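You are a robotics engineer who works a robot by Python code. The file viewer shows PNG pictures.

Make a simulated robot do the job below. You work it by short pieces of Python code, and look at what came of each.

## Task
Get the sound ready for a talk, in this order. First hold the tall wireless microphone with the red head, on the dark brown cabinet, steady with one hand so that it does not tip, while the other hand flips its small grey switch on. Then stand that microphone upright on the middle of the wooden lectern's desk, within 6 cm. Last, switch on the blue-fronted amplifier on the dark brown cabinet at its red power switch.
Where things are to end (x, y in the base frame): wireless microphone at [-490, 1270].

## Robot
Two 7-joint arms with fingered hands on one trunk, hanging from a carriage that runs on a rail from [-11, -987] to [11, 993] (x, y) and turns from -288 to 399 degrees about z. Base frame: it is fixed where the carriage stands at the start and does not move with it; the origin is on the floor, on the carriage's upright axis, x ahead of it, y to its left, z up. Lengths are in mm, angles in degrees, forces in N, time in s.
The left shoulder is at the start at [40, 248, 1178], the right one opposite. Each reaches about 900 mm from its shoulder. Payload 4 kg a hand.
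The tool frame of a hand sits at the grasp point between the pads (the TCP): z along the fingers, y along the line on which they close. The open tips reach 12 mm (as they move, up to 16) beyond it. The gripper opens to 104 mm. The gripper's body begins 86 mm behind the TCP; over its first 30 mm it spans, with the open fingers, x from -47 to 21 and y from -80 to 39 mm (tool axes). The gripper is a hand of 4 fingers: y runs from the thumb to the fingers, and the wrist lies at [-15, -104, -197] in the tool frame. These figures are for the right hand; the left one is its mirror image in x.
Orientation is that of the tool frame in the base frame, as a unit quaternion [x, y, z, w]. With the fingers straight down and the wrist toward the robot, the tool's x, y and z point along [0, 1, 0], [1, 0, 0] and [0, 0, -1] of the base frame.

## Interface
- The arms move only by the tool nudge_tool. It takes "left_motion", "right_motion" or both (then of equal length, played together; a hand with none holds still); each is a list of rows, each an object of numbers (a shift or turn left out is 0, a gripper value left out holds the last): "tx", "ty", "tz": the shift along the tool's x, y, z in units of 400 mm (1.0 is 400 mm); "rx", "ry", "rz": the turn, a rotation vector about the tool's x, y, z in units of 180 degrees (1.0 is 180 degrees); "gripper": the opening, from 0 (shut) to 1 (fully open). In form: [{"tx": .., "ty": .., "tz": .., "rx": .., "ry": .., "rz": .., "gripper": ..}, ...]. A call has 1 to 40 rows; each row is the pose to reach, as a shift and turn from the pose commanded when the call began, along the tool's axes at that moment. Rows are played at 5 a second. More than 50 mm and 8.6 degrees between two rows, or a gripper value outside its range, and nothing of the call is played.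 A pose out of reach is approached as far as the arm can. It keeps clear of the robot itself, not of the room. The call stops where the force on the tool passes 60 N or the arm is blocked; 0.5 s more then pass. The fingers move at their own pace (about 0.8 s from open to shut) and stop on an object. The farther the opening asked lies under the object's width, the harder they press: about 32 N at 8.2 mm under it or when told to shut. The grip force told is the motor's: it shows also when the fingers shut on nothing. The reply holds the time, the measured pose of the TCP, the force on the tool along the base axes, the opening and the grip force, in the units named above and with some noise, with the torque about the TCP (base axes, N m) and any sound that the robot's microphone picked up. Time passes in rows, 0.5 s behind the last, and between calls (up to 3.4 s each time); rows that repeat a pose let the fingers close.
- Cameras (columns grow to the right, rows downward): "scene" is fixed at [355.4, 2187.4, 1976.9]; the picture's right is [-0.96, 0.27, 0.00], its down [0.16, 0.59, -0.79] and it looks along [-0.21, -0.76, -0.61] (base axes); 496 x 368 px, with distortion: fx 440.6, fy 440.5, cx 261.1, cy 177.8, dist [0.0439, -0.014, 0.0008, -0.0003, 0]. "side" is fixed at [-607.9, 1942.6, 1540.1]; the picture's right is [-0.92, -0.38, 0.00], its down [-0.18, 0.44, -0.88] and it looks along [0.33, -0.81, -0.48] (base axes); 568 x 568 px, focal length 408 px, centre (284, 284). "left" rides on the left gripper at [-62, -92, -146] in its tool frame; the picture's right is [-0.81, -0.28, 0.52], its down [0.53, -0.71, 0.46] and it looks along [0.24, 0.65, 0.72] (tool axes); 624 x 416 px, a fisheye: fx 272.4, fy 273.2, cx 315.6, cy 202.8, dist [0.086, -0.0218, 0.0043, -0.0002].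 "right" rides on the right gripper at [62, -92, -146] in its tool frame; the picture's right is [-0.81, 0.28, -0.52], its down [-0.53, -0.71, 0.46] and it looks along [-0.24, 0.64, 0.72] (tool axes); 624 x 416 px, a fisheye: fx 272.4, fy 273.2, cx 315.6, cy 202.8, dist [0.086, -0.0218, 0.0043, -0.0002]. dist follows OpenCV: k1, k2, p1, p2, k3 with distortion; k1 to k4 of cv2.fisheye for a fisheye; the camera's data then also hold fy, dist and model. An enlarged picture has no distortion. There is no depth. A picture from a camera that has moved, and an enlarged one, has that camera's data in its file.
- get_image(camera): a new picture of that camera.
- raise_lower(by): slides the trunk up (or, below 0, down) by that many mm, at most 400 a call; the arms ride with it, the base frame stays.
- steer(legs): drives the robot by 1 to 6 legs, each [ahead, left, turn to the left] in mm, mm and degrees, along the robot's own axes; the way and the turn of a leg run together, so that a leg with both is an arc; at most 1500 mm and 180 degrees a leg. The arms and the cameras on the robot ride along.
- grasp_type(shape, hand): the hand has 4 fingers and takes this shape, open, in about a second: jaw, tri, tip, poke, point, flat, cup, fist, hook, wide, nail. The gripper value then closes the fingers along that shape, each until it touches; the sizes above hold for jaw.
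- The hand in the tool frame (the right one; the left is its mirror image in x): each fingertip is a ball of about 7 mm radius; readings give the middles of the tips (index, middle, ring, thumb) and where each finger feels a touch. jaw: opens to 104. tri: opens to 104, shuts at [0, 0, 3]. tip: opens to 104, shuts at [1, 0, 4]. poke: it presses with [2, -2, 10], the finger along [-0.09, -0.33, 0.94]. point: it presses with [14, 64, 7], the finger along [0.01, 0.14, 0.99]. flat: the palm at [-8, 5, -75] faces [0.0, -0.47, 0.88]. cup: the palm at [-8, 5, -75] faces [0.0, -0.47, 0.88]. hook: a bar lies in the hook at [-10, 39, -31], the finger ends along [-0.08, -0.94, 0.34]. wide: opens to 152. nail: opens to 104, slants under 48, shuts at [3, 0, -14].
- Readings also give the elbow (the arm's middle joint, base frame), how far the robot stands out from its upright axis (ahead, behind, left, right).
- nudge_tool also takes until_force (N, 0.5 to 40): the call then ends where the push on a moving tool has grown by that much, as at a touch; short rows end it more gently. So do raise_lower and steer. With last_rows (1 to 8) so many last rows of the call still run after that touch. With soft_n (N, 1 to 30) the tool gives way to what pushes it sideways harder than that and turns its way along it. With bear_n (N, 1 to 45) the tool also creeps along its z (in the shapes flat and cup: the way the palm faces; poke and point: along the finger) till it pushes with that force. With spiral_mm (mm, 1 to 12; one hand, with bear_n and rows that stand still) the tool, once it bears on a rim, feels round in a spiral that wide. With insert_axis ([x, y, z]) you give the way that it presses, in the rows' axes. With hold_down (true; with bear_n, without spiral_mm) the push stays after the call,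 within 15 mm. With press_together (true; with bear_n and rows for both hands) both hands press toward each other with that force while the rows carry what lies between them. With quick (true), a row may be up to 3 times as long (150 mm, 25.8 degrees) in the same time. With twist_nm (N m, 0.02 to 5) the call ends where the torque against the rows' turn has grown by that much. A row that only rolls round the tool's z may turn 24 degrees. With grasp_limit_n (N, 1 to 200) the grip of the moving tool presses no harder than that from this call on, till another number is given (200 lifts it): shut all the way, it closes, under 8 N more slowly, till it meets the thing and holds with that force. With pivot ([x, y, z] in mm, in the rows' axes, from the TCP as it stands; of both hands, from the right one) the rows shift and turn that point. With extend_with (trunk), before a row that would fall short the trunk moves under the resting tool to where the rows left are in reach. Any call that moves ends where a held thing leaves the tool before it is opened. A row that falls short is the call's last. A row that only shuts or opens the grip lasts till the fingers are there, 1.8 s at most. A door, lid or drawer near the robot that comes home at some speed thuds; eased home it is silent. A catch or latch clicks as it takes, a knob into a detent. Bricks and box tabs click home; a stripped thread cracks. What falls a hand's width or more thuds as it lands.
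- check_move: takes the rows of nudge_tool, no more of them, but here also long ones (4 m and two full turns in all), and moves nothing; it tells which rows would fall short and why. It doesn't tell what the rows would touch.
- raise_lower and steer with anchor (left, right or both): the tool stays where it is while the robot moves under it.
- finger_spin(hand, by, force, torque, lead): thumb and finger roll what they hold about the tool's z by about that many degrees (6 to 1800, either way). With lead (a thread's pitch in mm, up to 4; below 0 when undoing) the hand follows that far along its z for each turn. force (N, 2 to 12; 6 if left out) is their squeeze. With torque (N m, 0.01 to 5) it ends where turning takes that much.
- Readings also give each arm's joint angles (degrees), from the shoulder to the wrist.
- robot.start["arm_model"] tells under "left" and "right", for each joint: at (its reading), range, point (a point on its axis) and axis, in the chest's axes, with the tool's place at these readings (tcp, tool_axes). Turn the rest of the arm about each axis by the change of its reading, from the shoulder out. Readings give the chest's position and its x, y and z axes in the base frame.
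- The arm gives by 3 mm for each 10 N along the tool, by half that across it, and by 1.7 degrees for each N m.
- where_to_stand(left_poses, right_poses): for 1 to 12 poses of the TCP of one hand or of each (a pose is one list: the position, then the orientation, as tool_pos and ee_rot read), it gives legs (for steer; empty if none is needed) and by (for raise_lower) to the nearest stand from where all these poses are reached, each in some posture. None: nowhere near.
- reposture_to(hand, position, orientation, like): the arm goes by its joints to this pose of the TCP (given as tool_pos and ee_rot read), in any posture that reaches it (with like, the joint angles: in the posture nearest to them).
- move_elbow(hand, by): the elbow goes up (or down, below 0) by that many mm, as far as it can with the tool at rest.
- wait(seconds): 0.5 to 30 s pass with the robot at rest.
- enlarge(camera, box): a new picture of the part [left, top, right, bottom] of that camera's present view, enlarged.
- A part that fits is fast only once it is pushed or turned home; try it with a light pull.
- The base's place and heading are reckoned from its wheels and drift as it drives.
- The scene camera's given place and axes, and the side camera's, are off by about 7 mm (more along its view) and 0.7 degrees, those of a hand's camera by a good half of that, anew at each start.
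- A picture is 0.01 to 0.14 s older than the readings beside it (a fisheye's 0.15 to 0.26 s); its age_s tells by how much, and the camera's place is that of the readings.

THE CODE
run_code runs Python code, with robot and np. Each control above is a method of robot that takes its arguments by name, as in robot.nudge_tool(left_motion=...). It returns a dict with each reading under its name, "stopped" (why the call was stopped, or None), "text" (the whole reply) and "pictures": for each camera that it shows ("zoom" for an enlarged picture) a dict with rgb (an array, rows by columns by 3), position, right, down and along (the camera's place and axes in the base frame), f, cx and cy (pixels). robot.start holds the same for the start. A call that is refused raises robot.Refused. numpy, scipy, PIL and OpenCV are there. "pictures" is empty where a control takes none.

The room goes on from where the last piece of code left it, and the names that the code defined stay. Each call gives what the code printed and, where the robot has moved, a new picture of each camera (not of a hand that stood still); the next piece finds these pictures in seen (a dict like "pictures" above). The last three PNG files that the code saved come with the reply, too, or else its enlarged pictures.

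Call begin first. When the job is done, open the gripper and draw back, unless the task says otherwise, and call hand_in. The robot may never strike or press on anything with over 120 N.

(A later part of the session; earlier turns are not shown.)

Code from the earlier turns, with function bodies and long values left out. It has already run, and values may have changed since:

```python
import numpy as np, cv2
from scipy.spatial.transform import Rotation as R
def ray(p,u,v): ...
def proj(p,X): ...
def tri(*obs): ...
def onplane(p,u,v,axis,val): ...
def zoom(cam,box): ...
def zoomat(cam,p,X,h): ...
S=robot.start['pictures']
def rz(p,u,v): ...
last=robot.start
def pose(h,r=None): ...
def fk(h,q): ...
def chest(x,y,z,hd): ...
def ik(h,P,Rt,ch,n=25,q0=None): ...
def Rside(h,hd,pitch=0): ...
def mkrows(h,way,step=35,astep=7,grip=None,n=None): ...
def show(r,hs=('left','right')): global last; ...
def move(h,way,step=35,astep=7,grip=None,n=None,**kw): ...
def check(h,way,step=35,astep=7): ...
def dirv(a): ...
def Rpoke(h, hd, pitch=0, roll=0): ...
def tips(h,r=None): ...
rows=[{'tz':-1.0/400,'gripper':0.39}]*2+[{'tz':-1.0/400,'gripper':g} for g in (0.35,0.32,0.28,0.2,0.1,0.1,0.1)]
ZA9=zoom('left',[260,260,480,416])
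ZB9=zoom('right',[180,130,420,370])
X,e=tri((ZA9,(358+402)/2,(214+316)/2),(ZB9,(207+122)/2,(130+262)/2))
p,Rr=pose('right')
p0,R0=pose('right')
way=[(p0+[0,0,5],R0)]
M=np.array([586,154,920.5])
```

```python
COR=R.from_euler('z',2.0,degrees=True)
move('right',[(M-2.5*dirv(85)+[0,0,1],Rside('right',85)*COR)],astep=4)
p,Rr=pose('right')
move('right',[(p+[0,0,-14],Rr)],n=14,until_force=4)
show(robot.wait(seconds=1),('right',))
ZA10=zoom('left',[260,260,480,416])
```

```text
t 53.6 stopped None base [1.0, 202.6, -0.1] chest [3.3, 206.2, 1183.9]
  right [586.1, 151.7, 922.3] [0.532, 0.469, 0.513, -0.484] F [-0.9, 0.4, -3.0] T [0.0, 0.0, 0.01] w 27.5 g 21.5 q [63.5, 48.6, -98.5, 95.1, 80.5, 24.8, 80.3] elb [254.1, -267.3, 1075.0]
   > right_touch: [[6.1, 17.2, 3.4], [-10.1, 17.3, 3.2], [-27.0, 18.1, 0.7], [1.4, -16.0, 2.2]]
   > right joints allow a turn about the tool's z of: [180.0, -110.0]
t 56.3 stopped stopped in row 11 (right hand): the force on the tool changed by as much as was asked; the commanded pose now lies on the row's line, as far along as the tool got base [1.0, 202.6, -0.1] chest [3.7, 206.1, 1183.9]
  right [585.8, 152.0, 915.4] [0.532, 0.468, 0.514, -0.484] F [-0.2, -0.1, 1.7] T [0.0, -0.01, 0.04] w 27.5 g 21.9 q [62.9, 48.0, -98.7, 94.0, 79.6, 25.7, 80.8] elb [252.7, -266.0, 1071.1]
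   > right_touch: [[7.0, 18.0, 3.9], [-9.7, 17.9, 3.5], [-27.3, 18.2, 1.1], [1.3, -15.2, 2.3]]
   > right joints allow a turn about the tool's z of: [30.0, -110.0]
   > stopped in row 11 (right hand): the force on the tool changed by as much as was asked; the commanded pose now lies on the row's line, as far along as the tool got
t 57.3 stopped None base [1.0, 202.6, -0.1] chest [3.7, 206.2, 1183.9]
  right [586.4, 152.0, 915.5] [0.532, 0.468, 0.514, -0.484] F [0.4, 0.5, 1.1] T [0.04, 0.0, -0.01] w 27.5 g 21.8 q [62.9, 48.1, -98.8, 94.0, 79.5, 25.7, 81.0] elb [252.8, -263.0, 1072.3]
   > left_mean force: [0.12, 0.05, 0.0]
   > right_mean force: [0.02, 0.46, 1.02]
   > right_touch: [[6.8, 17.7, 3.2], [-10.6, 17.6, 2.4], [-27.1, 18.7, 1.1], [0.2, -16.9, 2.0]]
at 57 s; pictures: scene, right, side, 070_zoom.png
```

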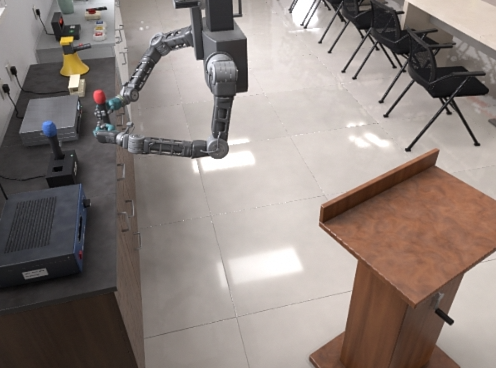

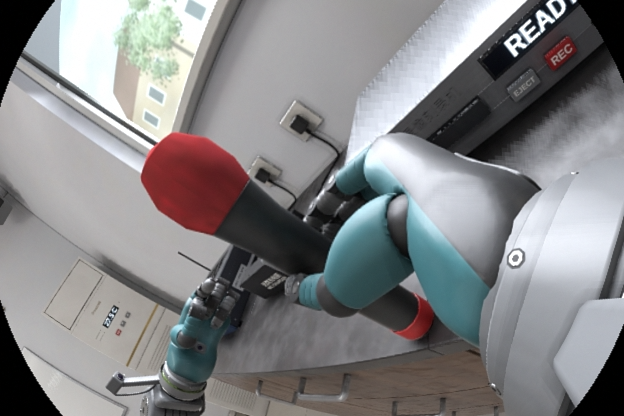

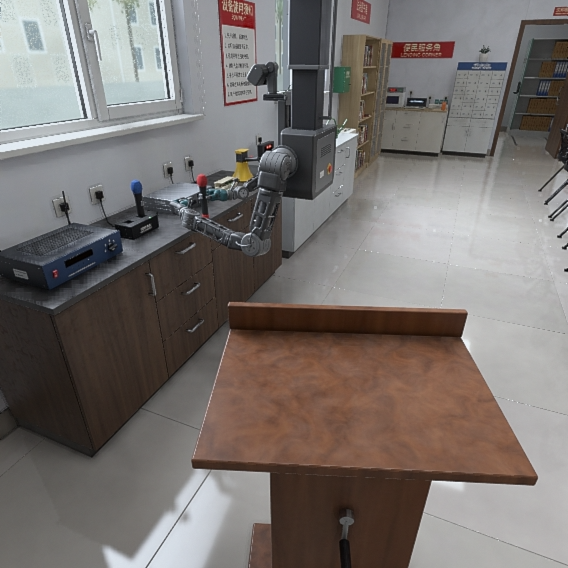

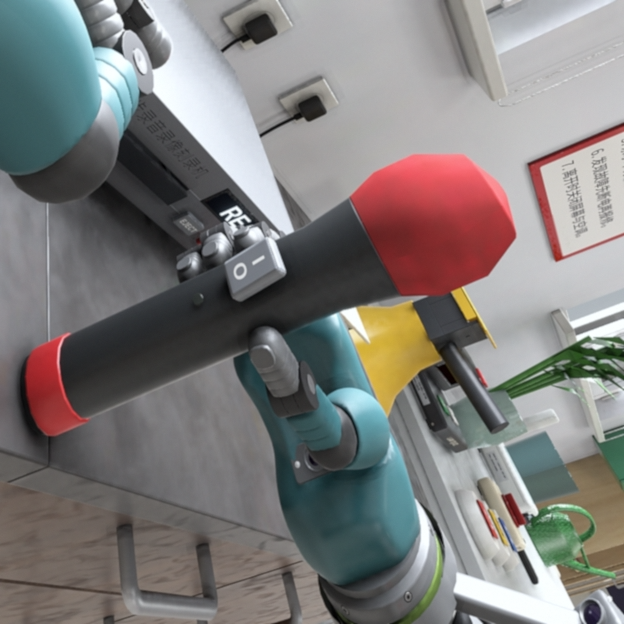

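```python
ZA11=zoom('left',[335,325,385,375])
p,Rr=pose('right');C=p+Rr.apply([0,0.7,2.5]);print('axis at grip',C)
n=dirv(85)
def onpl(pic,u,v,P0,n):
    o,d=ray(pic,u,v);return o+d*((P0-o)@n)/(d@n)
print('I',onpl(ZA10,258,261,C+25.5*n,n),'O',onpl(ZA10,241,271,C+23.5*n,n),'led',onpl(ZA10,198,299,C+17.5*n,n))
print('thumb pred',proj(ZA10,tips('right')[3]))
POKE=np.array([-2,-2,10.])
RL=Rpoke('left',-95)
tgt=np.array([C[0],C[1],931.])+27*n
move('left',[(tgt+40*n-RL.apply(POKE),RL)],step=20)
ZA12=zoom('left',[280,190,440,350])
ZB12=zoom('right',[190,200,350,360])
print(last['left_fingertips'])
```

```text
axis at grip [587.331 154.423 915.467]
I [587.549 180.002 929.022] O [587.348 178.012 920.013] led [586.09  172.099 895.819]
thumb pred [267.256 343.192]
t 58.9 stopped None base [1.0, 202.6, -0.1] chest [3.6, 206.1, 1184.3]
  left [592.9, 227.7, 927.6] [0.41, 0.536, -0.457, 0.58] F [0.2, 0.0, 0.0] T [0.02, -0.02, 0.01] w 0.0 g 0.1 q [7.2, 11.8, -19.5, 96.1, 88.7, -18.7, 20.7] elb [108.6, 509.4, 872.3]
   > right_touch: [[7.3, 17.2, 3.1], [-9.6, 17.9, 2.7], [-27.3, 18.4, 0.9], [1.4, -15.9, 2.2]]
   > left joints allow a turn about the tool's z of: [0.0, 0.0]
[[-2.3, 0.8, 2.1], [8.7, -3.7, -46.8], [24.6, -7.1, -55.6], [-6.4, -3.3, -40.3]]
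at 59 s; pictures: scene, left, side, 072_zoom.png, 074_zoom.png, 075_zoom.png
```

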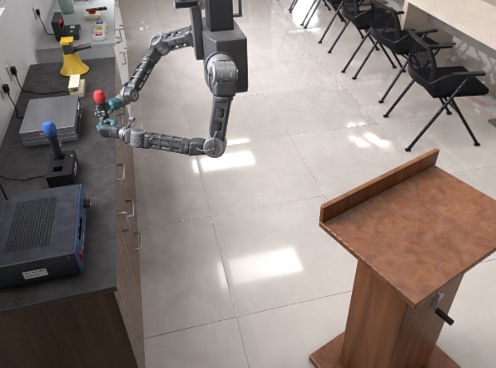

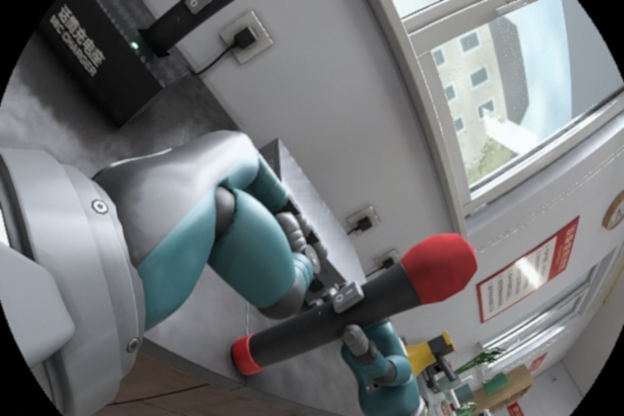

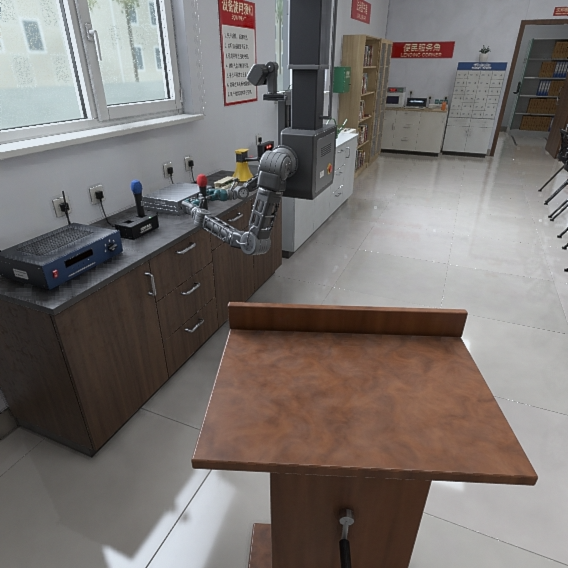

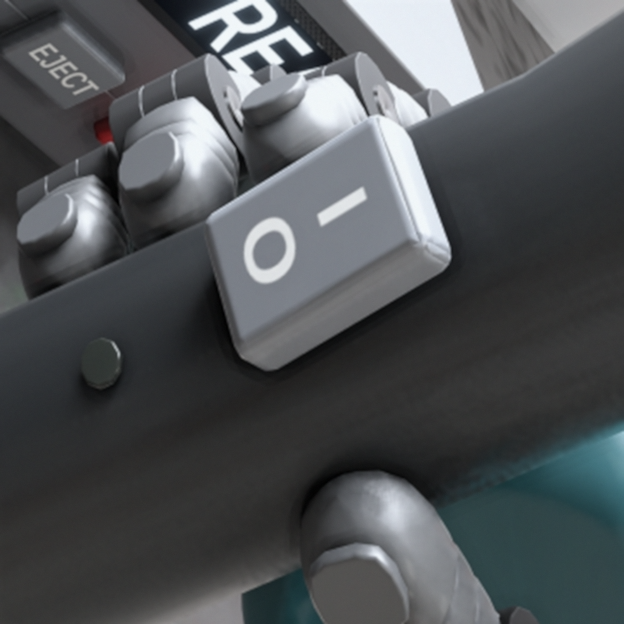

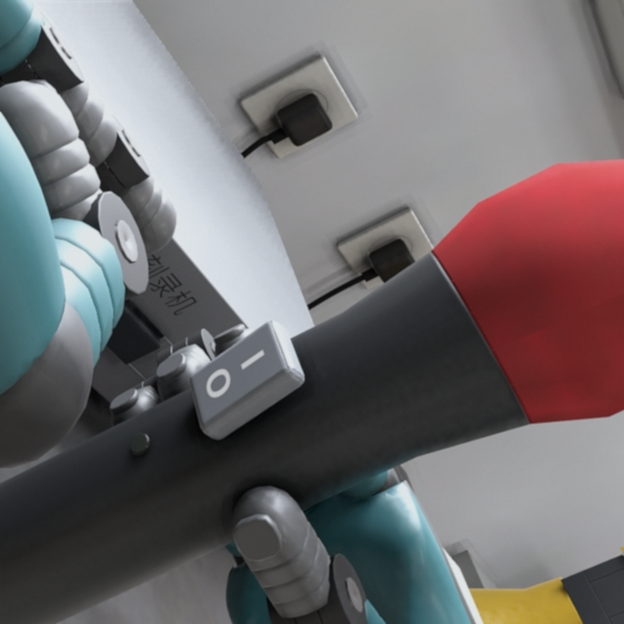

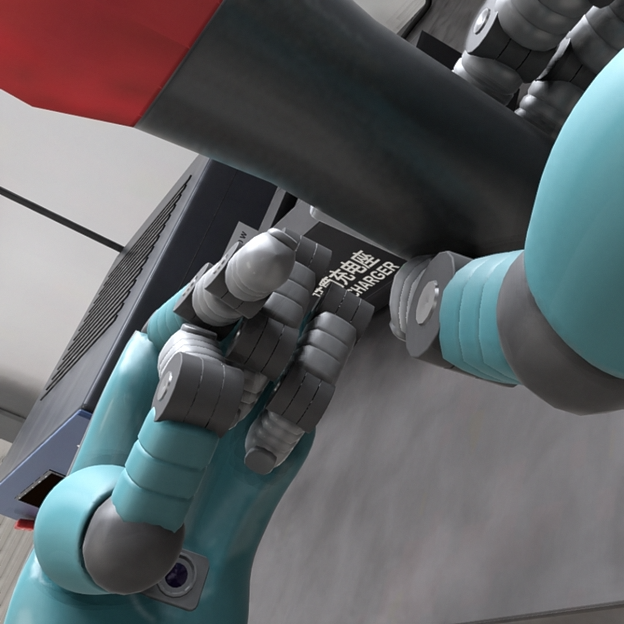

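```python
TL=tips('left');TR=tips('right')
print('left index',TL[0],'pred left cam',proj(ZA12,TL[0]),'pred right cam',proj(ZB12,TL[0]))
print('right thumb',TR[3],'pred left cam',proj(ZA12,TR[3]))
print('index tri',tri((ZA12,151,222),(ZB12,262,262)))
for nm,a,b,r in [('top',(393.5,178.5),(281.5,346),27),('bot',(224,282),(198,401.5),22)]:
    print(nm,tri((ZA11,*a),(ZA12,*b)),onpl(ZA11,*a,C+r*n,n),onpl(ZA12,*b,C+r*n,n))
for a in [(271,322),(292,370)]: print(onplane(ZA12,*a,2,934))
for a in [(371,117),(416,240)]: print(onplane(ZA11,*a,2,934))
```

```text
left index [594.174 226.079 930.068] pred left cam [152.365 215.549] pred right cam [291.242 247.169]
right thumb [566.245 157.728 916.688] pred left cam [272.537 513.931]
index tri (array([588.83 , 230.732, 932.855]), [1.8, 1.8])
top (array([590.513, 175.513, 934.468]), [0.0, 0.0]) [587.823 181.483 935.936] [586.247 181.621 935.932]
bot (array([588.503, 172.975, 911.721]), [0.4, 0.4]) [586.946 176.541 913.273] [586.05  176.619 912.669]
[597.075 175.929 934.   ]
[586.869 171.169 934.   ]
[597.621 174.965 934.   ]
[585.295 172.375 934.   ]
at 59 s; pictures: none, as the robot has not moved
```

```python
ball=np.array([-2.0,0.8,2.5])
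B=np.array([588.5,187.0,931.5])
move('left',[(B+11*n-RL.apply(ball),RL)],step=8)
ZA13=zoom('left',[285,215,375,305])
ZB13=zoom('right',[220,200,320,300])
TL=tips('left');print(TL[0],proj(ZA13,TL[0]),proj(ZA13,B))
```

```text
t 60.1 stopped None base [1.0, 202.6, -0.1] chest [3.6, 205.9, 1184.2]
  left [588.3, 201.4, 928.8] [0.411, 0.535, -0.456, 0.58] F [0.2, 0.6, -0.3] T [0.0, 0.01, 0.02] w 0.0 g 0.1 q [9.2, 13.3, -25.5, 96.1, 84.6, -13.0, 26.5] elb [123.2, 515.6, 872.7]
   > right_touch: [[6.7, 18.0, 3.0], [-11.0, 17.3, 2.9], [-27.2, 17.8, 1.3], [1.3, -16.3, 2.2]]
   > left joints allow a turn about the tool's z of: [0.0, 0.0]
[589.566 199.775 931.269] [231.513 244.266] [294.533 319.017]
at 60 s; pictures: scene, left, side, 078_zoom.png, 079_zoom.png
```

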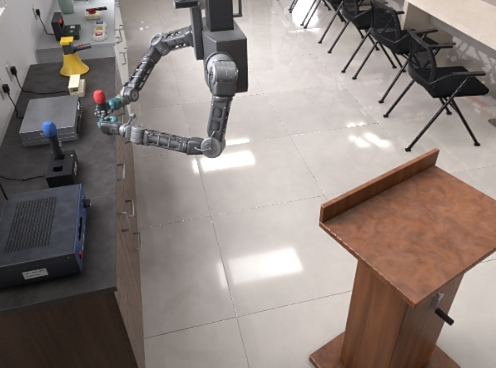

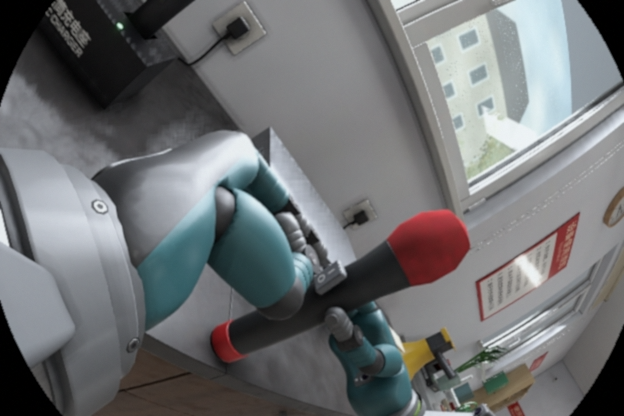

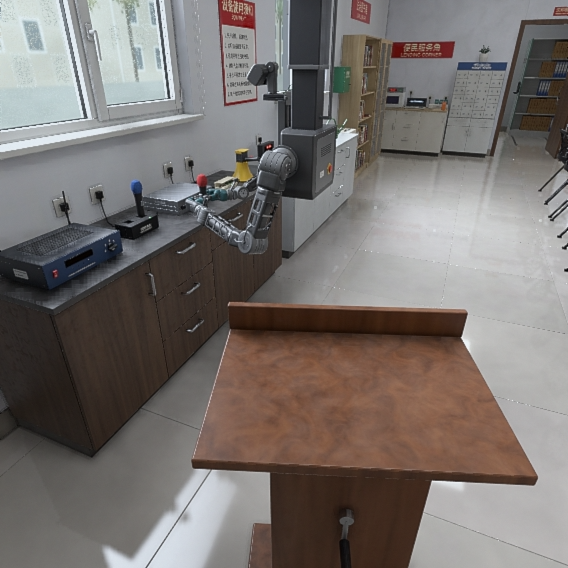

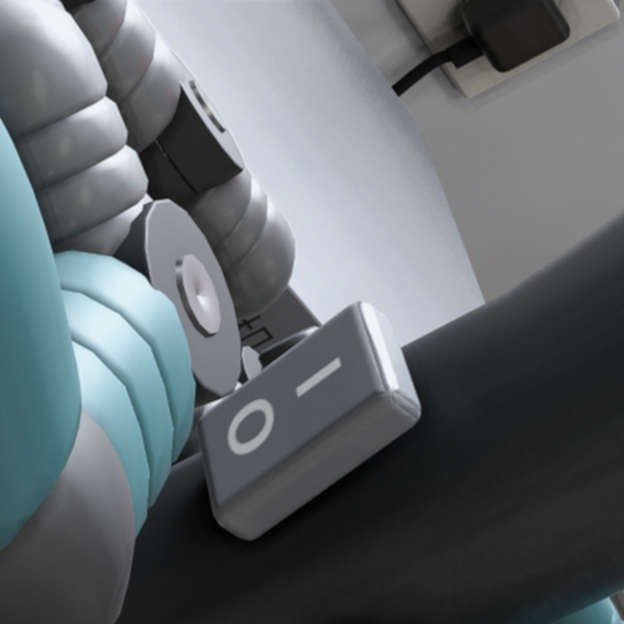

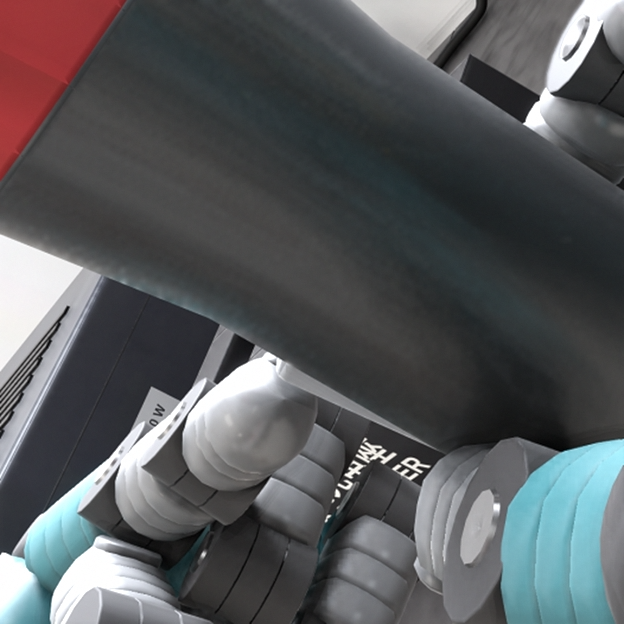

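```python
p,Rr=pose('left')
r=move('left',[(p-22*n+[0,0,0.5],Rr)],n=22,until_force=6)
print(r['right_contact_force'],r['right_width'])
ZA14=zoom('left',[265,205,375,315])
p,Rr=pose('left')
move('left',[(p+30*n,Rr)],n=4)
ZA15=zoom('left',[280,220,400,340])
```

```text
t 65.0 stopped None base [1.0, 202.6, -0.1] chest [3.8, 206.2, 1184.2]
  left [587.4, 182.3, 930.5] [0.41, 0.535, -0.456, 0.58] F [-0.1, 4.4, 2.0] T [-0.05, -0.01, 0.04] w 0.0 g 0.1 q [9.4, 11.0, -26.6, 95.7, 78.5, -12.2, 30.6] elb [121.2, 502.2, 870.1]
   > left_touch: [[3.2, 3.1, 10.2], -, -, -]
   > right_touch: [[6.7, 18.0, 3.6], [-12.0, 17.6, 2.6], [-26.7, 17.5, 0.5], [0.1, -16.6, 2.6]]
   > left joints allow a turn about the tool's z of: [0.0, 0.0]
   > heard: click
[-1.2, -3.7, 3.0] 27.8
t 66.3 stopped None base [1.0, 202.6, -0.1] chest [3.7, 206.3, 1184.2]
  left [589.8, 211.7, 930.8] [0.411, 0.536, -0.457, 0.579] F [-0.3, -0.4, -0.9] T [0.01, -0.02, 0.02] w 0.0 g 0.1 q [9.1, 14.4, -25.0, 96.7, 86.0, -13.5, 26.1] elb [120.3, 522.3, 876.5]
   > right_touch: [[6.8, 18.8, 3.7], [-11.8, 17.9, 3.1], [-27.3, 17.6, 0.9], [-0.7, -17.3, 1.5]]
   > left joints allow a turn about the tool's z of: [0.0, 0.0]
at 66 s; pictures: scene, left, side, 082_zoom.png, 084_zoom.png
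```

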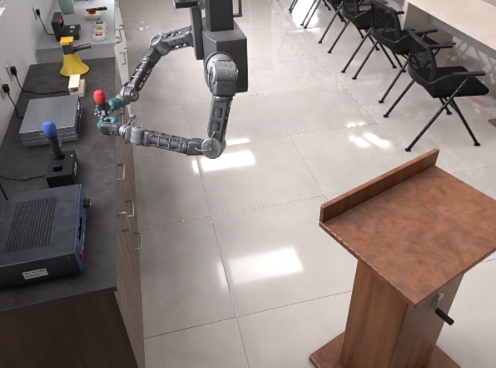

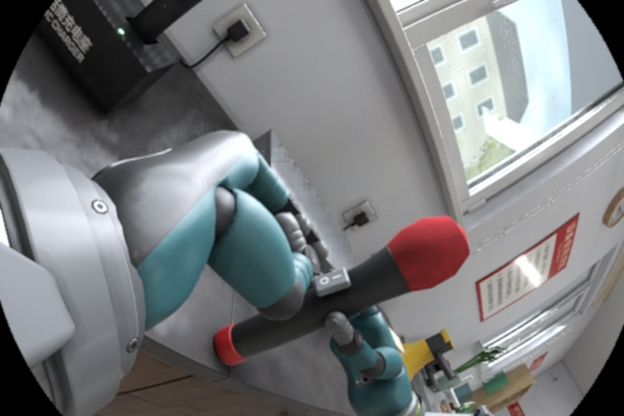

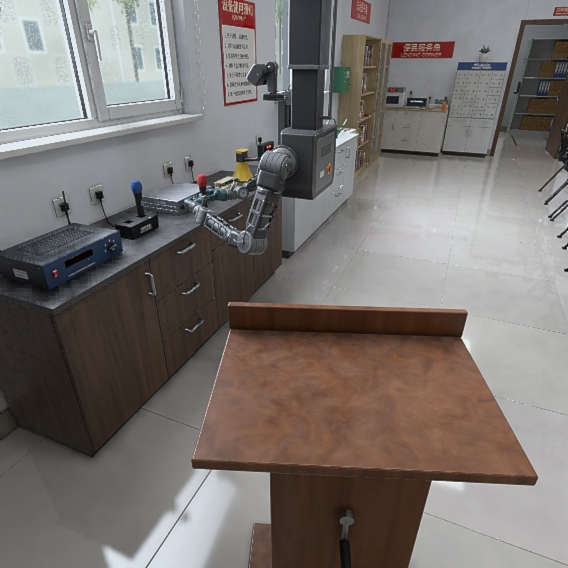

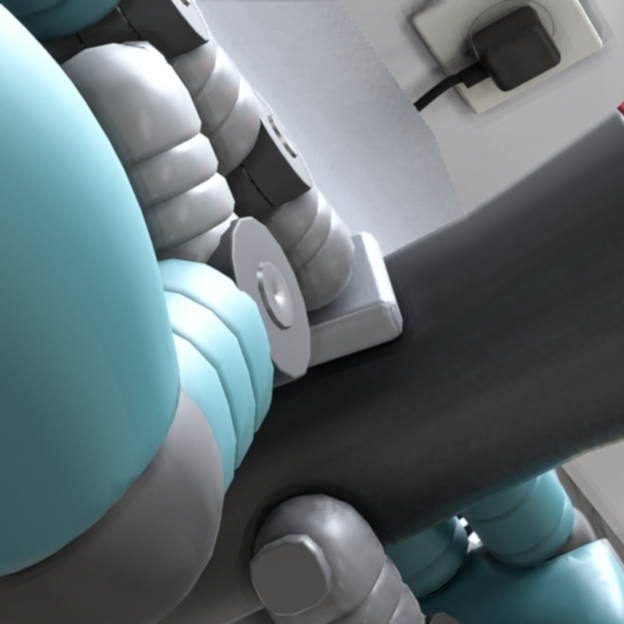

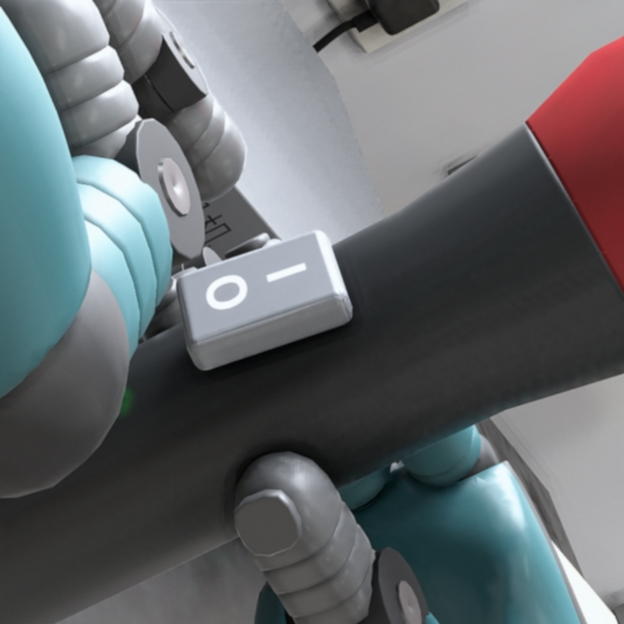

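```python
move('left',[([599.8,311,947.8],RL)],step=25)
ZA16=zoom('left',[260,260,480,416])
ZB16=zoom('right',[180,130,420,370])
ZB17=zoom('right',[380,270,470,360])
```

```text
t 67.8 stopped None base [1.0, 202.6, -0.1] chest [3.7, 206.0, 1184.2]
  left [598.7, 309.3, 947.1] [0.411, 0.535, -0.458, 0.579] F [-0.3, -0.3, -0.2] T [-0.02, -0.02, 0.01] w 0.0 g 0.0 q [7.1, 20.8, -14.3, 98.4, 98.5, -22.9, 20.1] elb [112.7, 560.9, 884.9]
   > right_touch: [[7.5, 17.7, 2.9], [-12.3, 18.5, 3.2], [-27.7, 17.6, 1.1], [0.2, -16.9, 2.0]]
   > left joints allow a turn about the tool's z of: [0.0, 0.0]
at 68 s; pictures: scene, left, side, 087_zoom.png, 088_zoom.png, 089_zoom.png
```

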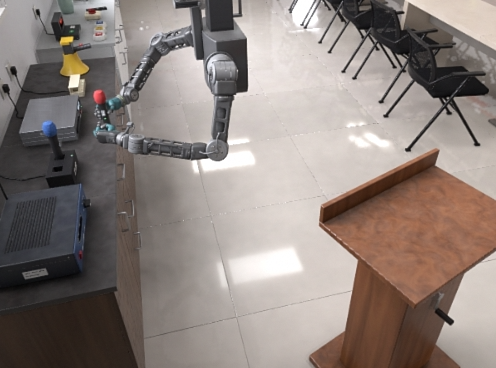

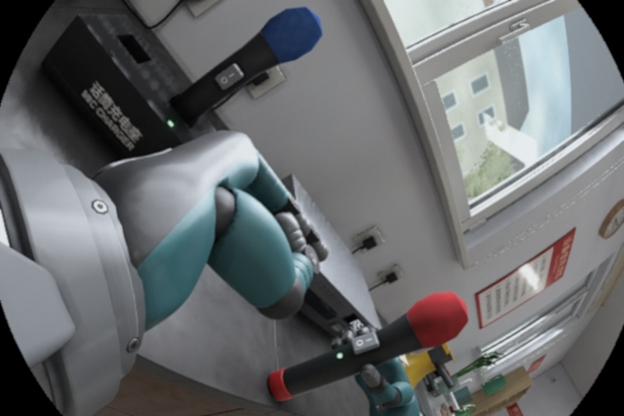

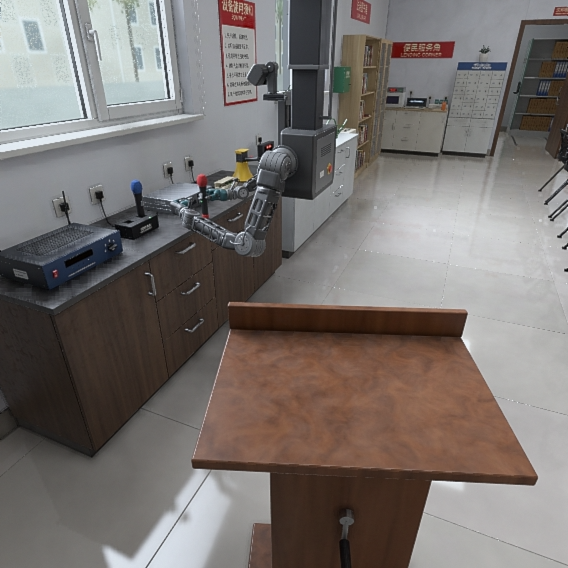

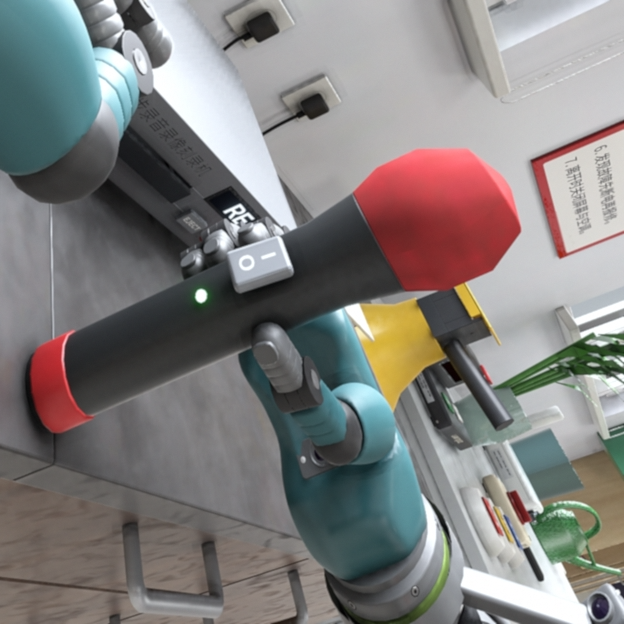

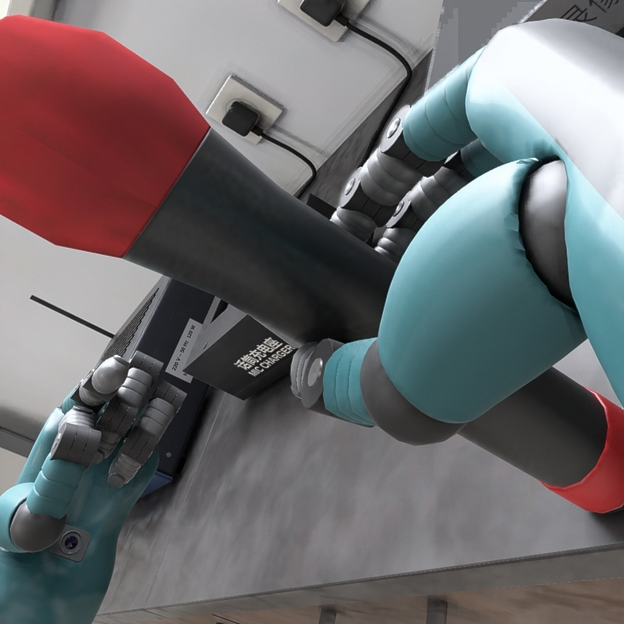

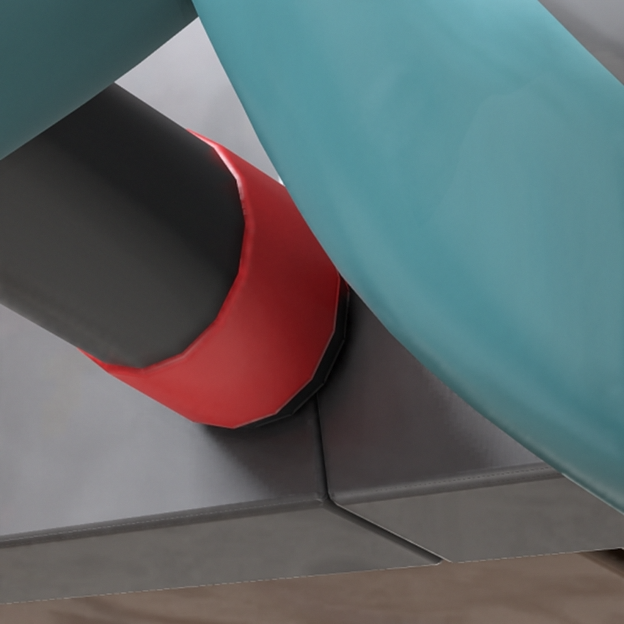

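```python
p,Rr=pose('right')
move('right',[(p+[0,0,25],Rr)],n=5)
show(robot.raise_lower(by=290))
move('left',[([520,400,1320],Rpoke('left',-80))])
```

```text
t 69.8 stopped None base [1.0, 202.6, -0.1] chest [3.5, 206.2, 1184.2]
  right [585.7, 150.9, 940.7] [0.532, 0.468, 0.514, -0.484] F [-0.1, 0.3, -2.8] T [-0.02, -0.01, 0.03] w 27.0 g 21.8 q [63.7, 50.1, -96.3, 97.6, 82.5, 22.5, 78.3] elb [249.3, -272.9, 1078.7]
   > right_touch: [[6.1, 16.9, 3.5], [-9.6, 17.9, 3.1], [-27.1, 18.0, 1.0], [-1.3, -15.6, 2.4]]
   > right joints allow a turn about the tool's z of: [190.0, -130.0]
t 74.0 stopped None base [1.0, 202.6, -0.1] chest [3.2, 205.4, 1473.8]
  left [598.9, 308.9, 1237.1] [0.411, 0.536, -0.457, 0.579] F [-0.8, -1.0, 0.0] T [0.0, -0.01, 0.01] w 0.0 g 0.1 q [7.2, 21.2, -14.5, 98.5, 98.6, -22.5, 20.3] elb [111.5, 562.3, 1178.5]
  right [585.0, 150.1, 1229.4] [0.532, 0.468, 0.514, -0.484] F [0.5, 0.5, -3.3] T [0.01, 0.0, 0.01] w 27.5 g 21.4 q [64.2, 50.0, -97.0, 97.6, 82.9, 22.8, 78.2] elb [251.0, -272.3, 1371.0]
   > right_touch: [[5.8, 17.8, 3.4], [-10.8, 18.8, 2.7], [-27.2, 16.6, 1.0], [0.9, -16.1, 2.0]]
t 75.4 stopped None base [1.0, 202.7, -0.1] chest [3.2, 205.4, 1473.9]
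  left [518.7, 399.6, 1320.1] [0.332, 0.586, -0.377, 0.636] F [0.6, -0.1, -0.2] T [-0.03, 0.01, -0.01] w 0.0 g 0.1 q [-13.4, 20.9, 3.5, 128.5, 55.2, -23.1, 65.0] elb [2.1, 571.5, 1171.4]
   > right_touch: [[5.9, 18.3, 2.6], [-10.9, 17.6, 2.7], [-27.1, 17.4, 1.7], [1.3, -16.9, 1.3]]
   > left joints allow a turn about the tool's z of: [360.0, -130.0]
at 75 s; pictures: scene, right, left, side
```

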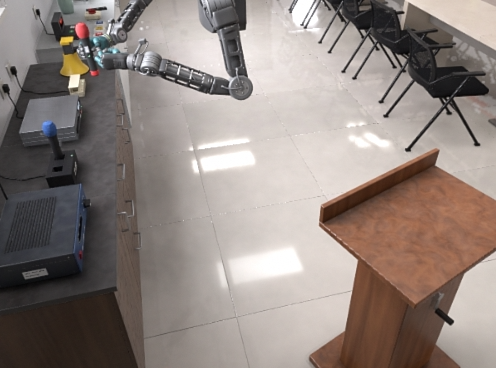

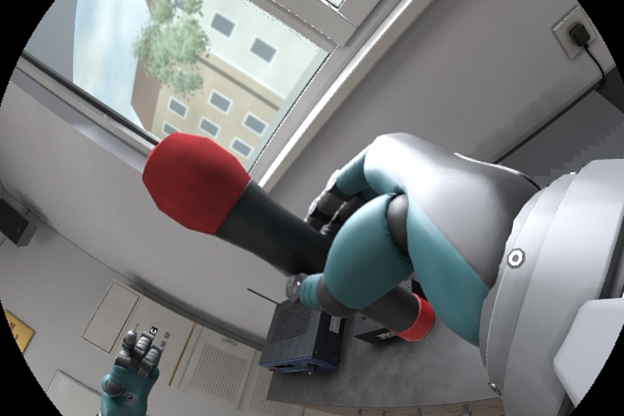

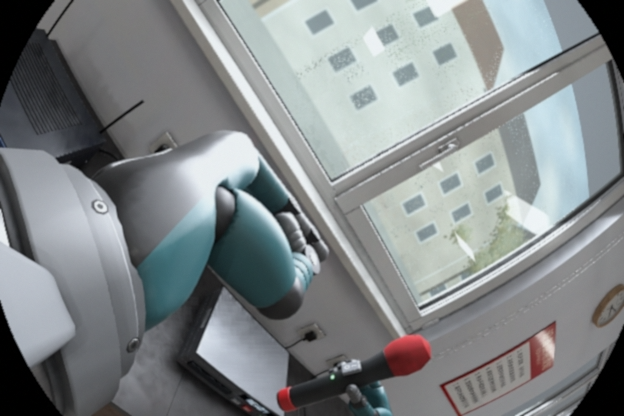

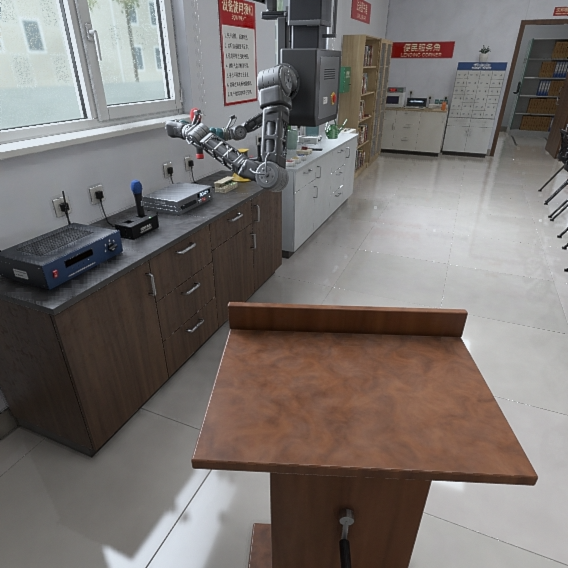

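```python
show(robot.steer(legs=[[0,0,145]]))
```

```text
t 81.6 stopped None base [2.9, 206.3, 144.7] chest [3.4, 205.3, 1473.9]
  left [-531.7, 346.3, 1318.5] [-0.456, 0.495, 0.492, 0.553] F [-0.3, 0.2, -0.4] T [0.02, 0.02, -0.04] w 0.0 g 0.1 q [-13.2, 21.0, 3.3, 128.3, 55.4, -23.0, 64.8] elb [-210.0, -96.6, 1173.6]
  right [-443.1, 584.8, 1231.2] [-0.285, 0.649, -0.305, -0.636] F [-0.3, -0.7, -2.8] T [0.01, -0.01, 0.01] w 26.9 g 21.8 q [64.2, 50.0, -96.9, 97.7, 83.0, 22.7, 78.1] elb [72.7, 737.1, 1369.3]
   > right_touch: [[6.1, 18.2, 3.1], [-11.0, 18.4, 2.7], [-26.6, 18.4, 1.2], [0.8, -15.5, 2.4]]
at 82 s; pictures: scene, right, left, side
```

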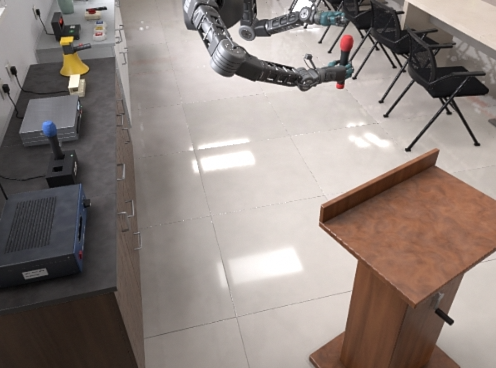

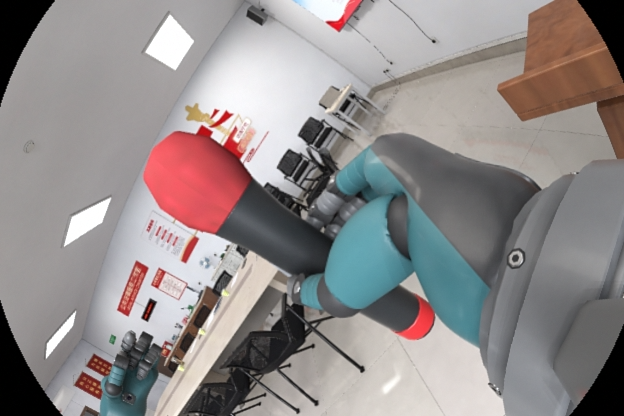

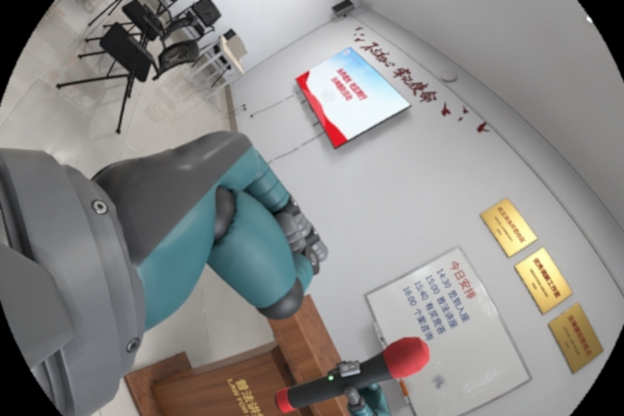

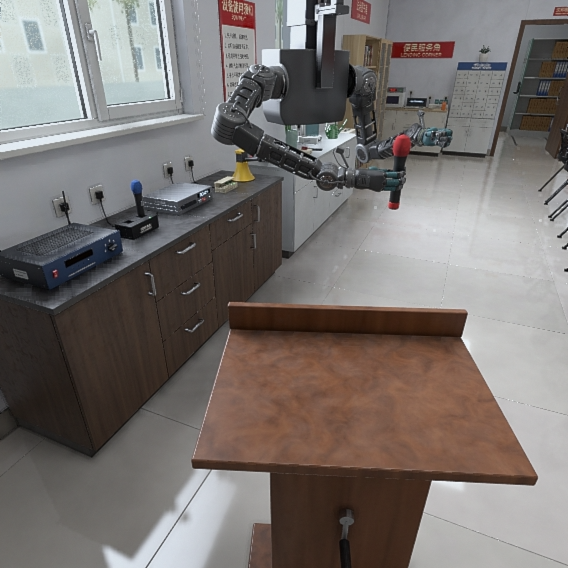

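```python
def along_rail(dy):
    hd=np.radians(last['robot x, y, heading'][2]);v=np.array([22/1980,1])*dy
    return [float(v@[np.cos(hd),np.sin(hd)]),float(v@[-np.sin(hd),np.cos(hd)]),0]
show(robot.steer(legs=[along_rail(750)]))
```

```text
t 85.9 stopped None base [7.6, 956.8, 144.9] chest [9.3, 957.2, 1473.9]
  left [-525.1, 1095.7, 1319.7] [-0.456, 0.494, 0.492, 0.553] F [-0.4, -0.2, 0.6] T [-0.01, 0.02, 0.02] w 0.0 g 0.1 q [-13.3, 21.0, 3.3, 128.3, 55.4, -23.0, 64.8] elb [-201.3, 658.5, 1171.6]
  right [-434.1, 1336.1, 1230.0] [-0.285, 0.649, -0.305, -0.636] F [0.2, -0.1, -3.3] T [0.02, -0.03, 0.05] w 26.9 g 22.1 q [64.2, 50.0, -96.9, 97.7, 83.1, 22.7, 78.1] elb [84.5, 1489.7, 1371.0]
   > right_touch: [[6.0, 18.0, 3.2], [-11.4, 17.9, 3.2], [-26.6, 18.1, 1.5], [-0.4, -15.7, 1.4]]
at 86 s; pictures: scene, right, left, side
```

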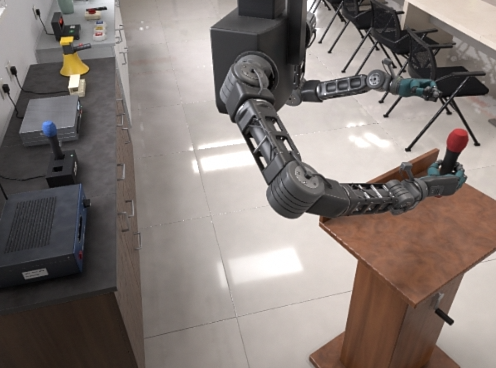

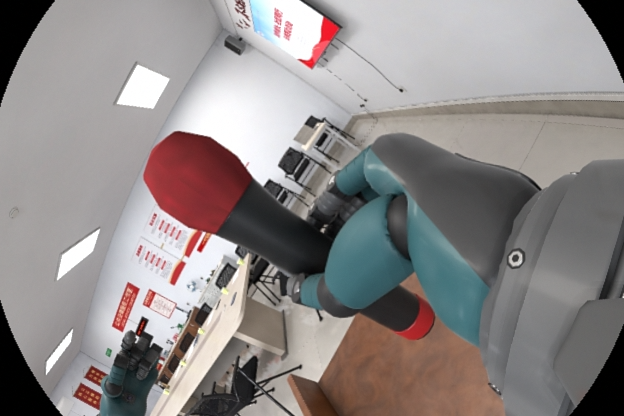

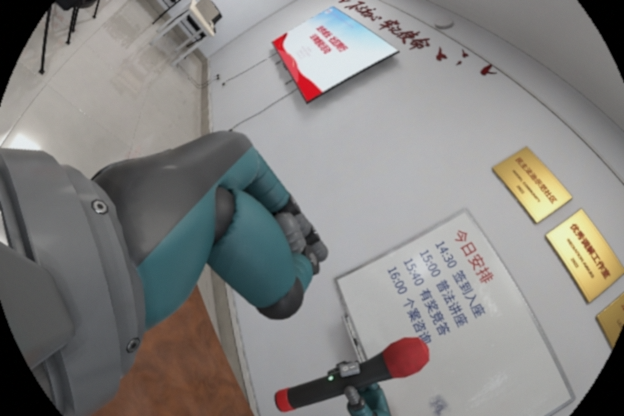

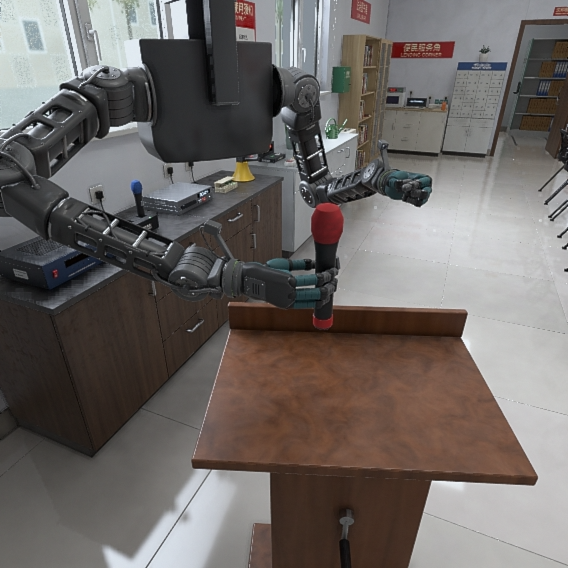

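```python
show(robot.raise_lower(by=-60),())
HL=225
RG=Rside('right',HL)*COR
Lc=np.array([-490,1270,0.])
way=[(Lc-2.5*dirv(HL)+[0,0,1160],RG),(Lc-2.5*dirv(HL)+[0,0,1085],RG)]
check('right',way)
move('right',way,step=20,astep=4,until_force=5)
Cm=Lc+[0,0,1080]
ZS1=zoomat('side',S['side'],Cm,65)
ZC1=zoomat('scene',S['scene'],Cm,45)
```

```text
t 87.3 stopped None base [7.6, 957.2, 144.9] chest [10.9, 955.3, 1414.7]
   > right_touch: [[6.2, 17.6, 2.7], [-11.2, 18.2, 3.2], [-26.9, 17.0, 0.6], [-0.5, -16.6, 2.0]]
every row is in reach
right fingertips at the last pose, as now bent (base frame): [[-507.0, 1284.0, 1090.0], [-507.0, 1283.0, 1073.0], [-504.0, 1286.0, 1057.0], [-476.0, 1255.0, 1085.0]]
t 94.1 stopped None base [7.6, 957.2, 144.9] chest [11.0, 955.3, 1415.0]
  right [-488.7, 1270.7, 1084.6] [-0.259, 0.658, -0.281, -0.649] F [-0.9, -0.6, -3.4] T [-0.03, -0.01, -0.03] w 26.9 g 21.9 q [53.3, 32.7, -94.4, 83.6, 94.1, 29.3, 60.6] elb [17.0, 1438.9, 1240.3]
   > right_touch: [[6.5, 19.1, 2.5], [-11.4, 17.9, 2.9], [-27.1, 18.1, 0.7], [0.1, -16.0, 3.0]]
   > right joints allow a turn about the tool's z of: [160.0, -80.0]
at 94 s; pictures: scene, right, left, side, 102_zoom.png, 103_zoom.png
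```

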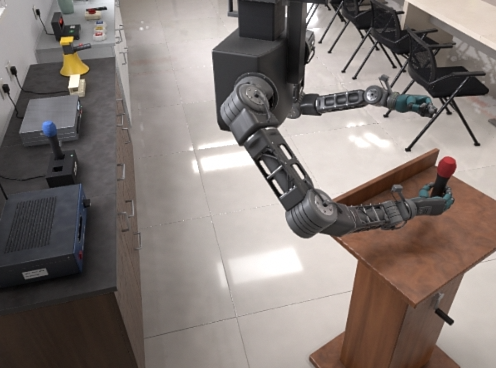

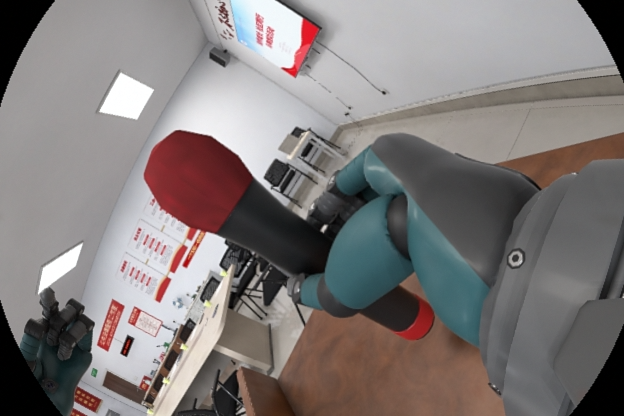

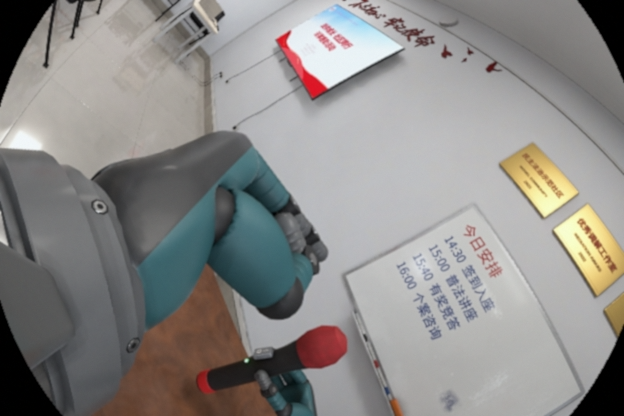

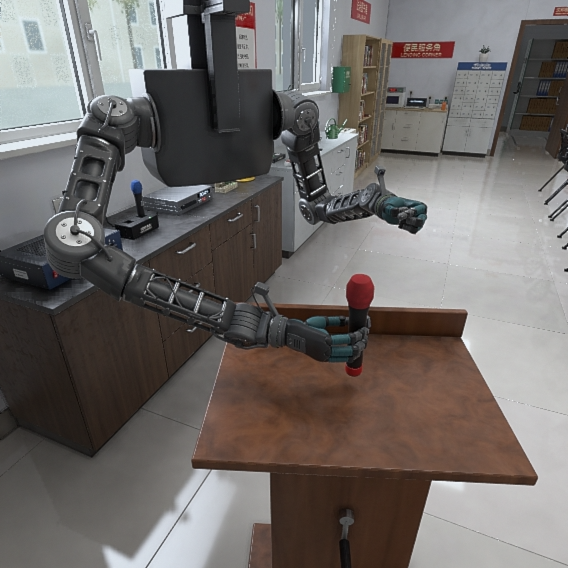

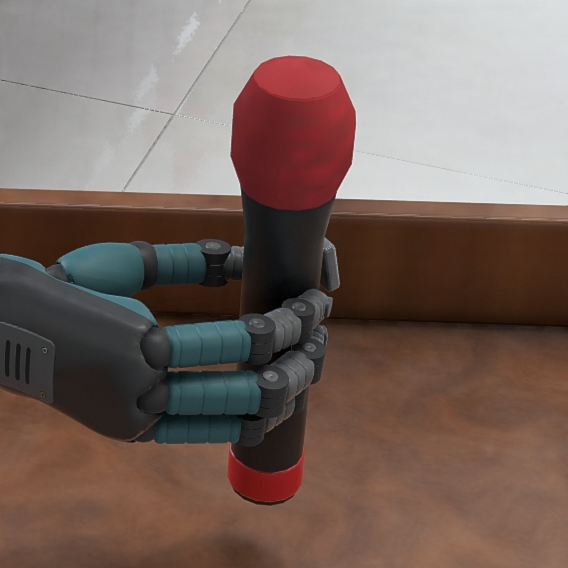

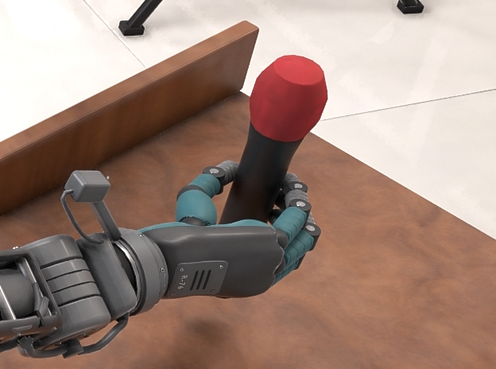

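```python
ZA18=zoom('left',[190,290,356,416])
ZB18=zoom('right',[130,110,450,360])
```

```text
at 94 s; pictures: 105_zoom.png, 106_zoom.png
```

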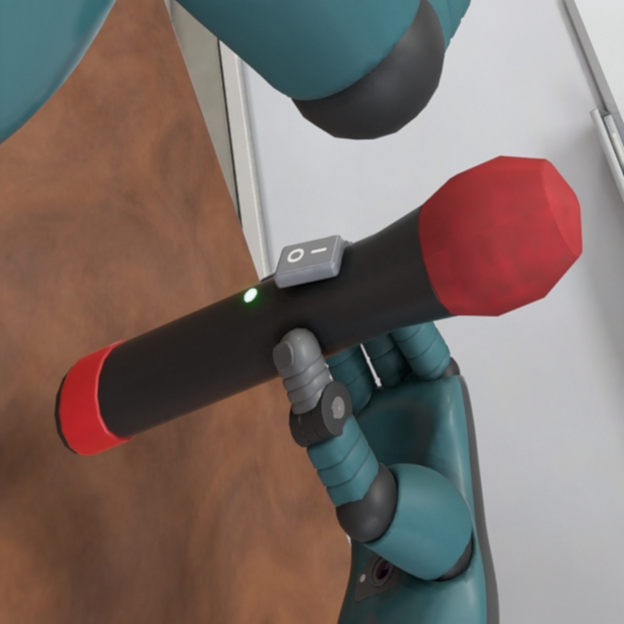

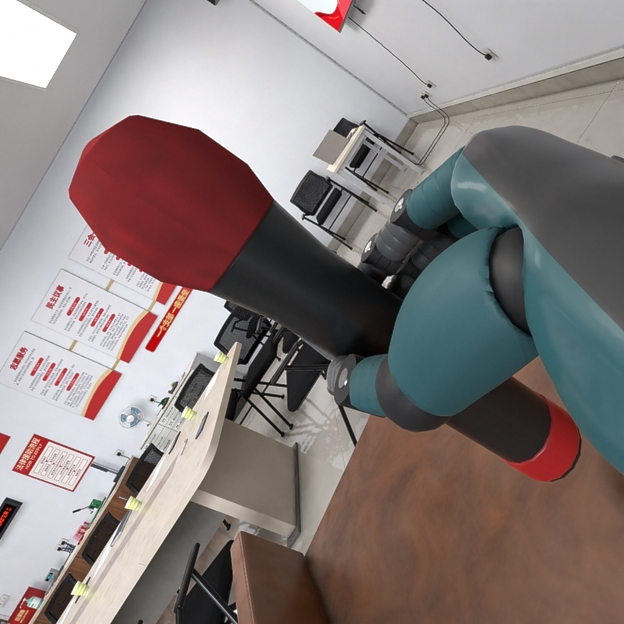

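```python
def mid(p,a,b):
    d=ray(p,*a)[1]+ray(p,*b)[1];return d/np.linalg.norm(d)
def plane_n(p,a1,b1,a2,b2):
    nn=np.cross(mid(p,a1,b1),mid(p,a2,b2));return nn/np.linalg.norm(nn)
Ns=[plane_n(ZA18,(420,206),(451,316),(122,340),(131,437)),
    plane_n(ZB18,(274,199),(211,292),(541,394),(507,459)),
    plane_n(ZS1,(241,186),(336,192),(229,455),(304,459)),
    plane_n(ZC1,(248,99),(327,98),(224,208),(270,222))]
for nn in Ns: print(nn,'tilt seen',np.degrees(np.arcsin(nn[2])))
def axis_from(Ns):
    a=np.linalg.svd(np.array(Ns))[2][-1];a*=np.sign(a[2]);return a
A=axis_from(Ns[:3]);print(A,np.degrees(np.arccos(A[2])),'in tool',pose('right')[1].inv().apply(A))
print(tri((ZA18,435.5,261),(ZB18,242.5,245.5)),tri((ZS1,297,79),(ZC1,299,69)))
# desk corners again (fixed cameras, enlarged)
print([onplane(S['side'],*q,2,925) for q in [(192,461),(229,329),(462,337),(538,478)]])
```

```text
[-0.994 -0.109  0.008] tilt seen 0.4712062223114706
[ 0.219 -0.974  0.058] tilt seen 3.323889339995073
[ 0.982  0.188 -0.018] tilt seen -1.0409482181662144
[ 0.721 -0.692  0.022] tilt seen 1.2395819438015414
[0.004 0.061 0.998] 3.4813027380123494 in tool [ 0.999  0.006 -0.046]
(array([-486.621, 1270.916, 1143.294]), [2.7, 2.7]) (array([-489.769, 1285.013, 1196.774]), [3.9, 3.9])
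[array([-277.036, 1562.259,  925.   ]), array([-140.569, 1184.895,  925.   ]), array([-705.009,  990.734,  925.   ]), array([-833.639, 1369.138,  925.   ])]
at 94 s; pictures: none, as the robot has not moved
```

```python
ZB19=zoom('right',[365,265,455,355])
ZB20=zoom('right',[180,130,420,370])
```

```text
at 94 s; pictures: 107_zoom.png, 108_zoom.png
```

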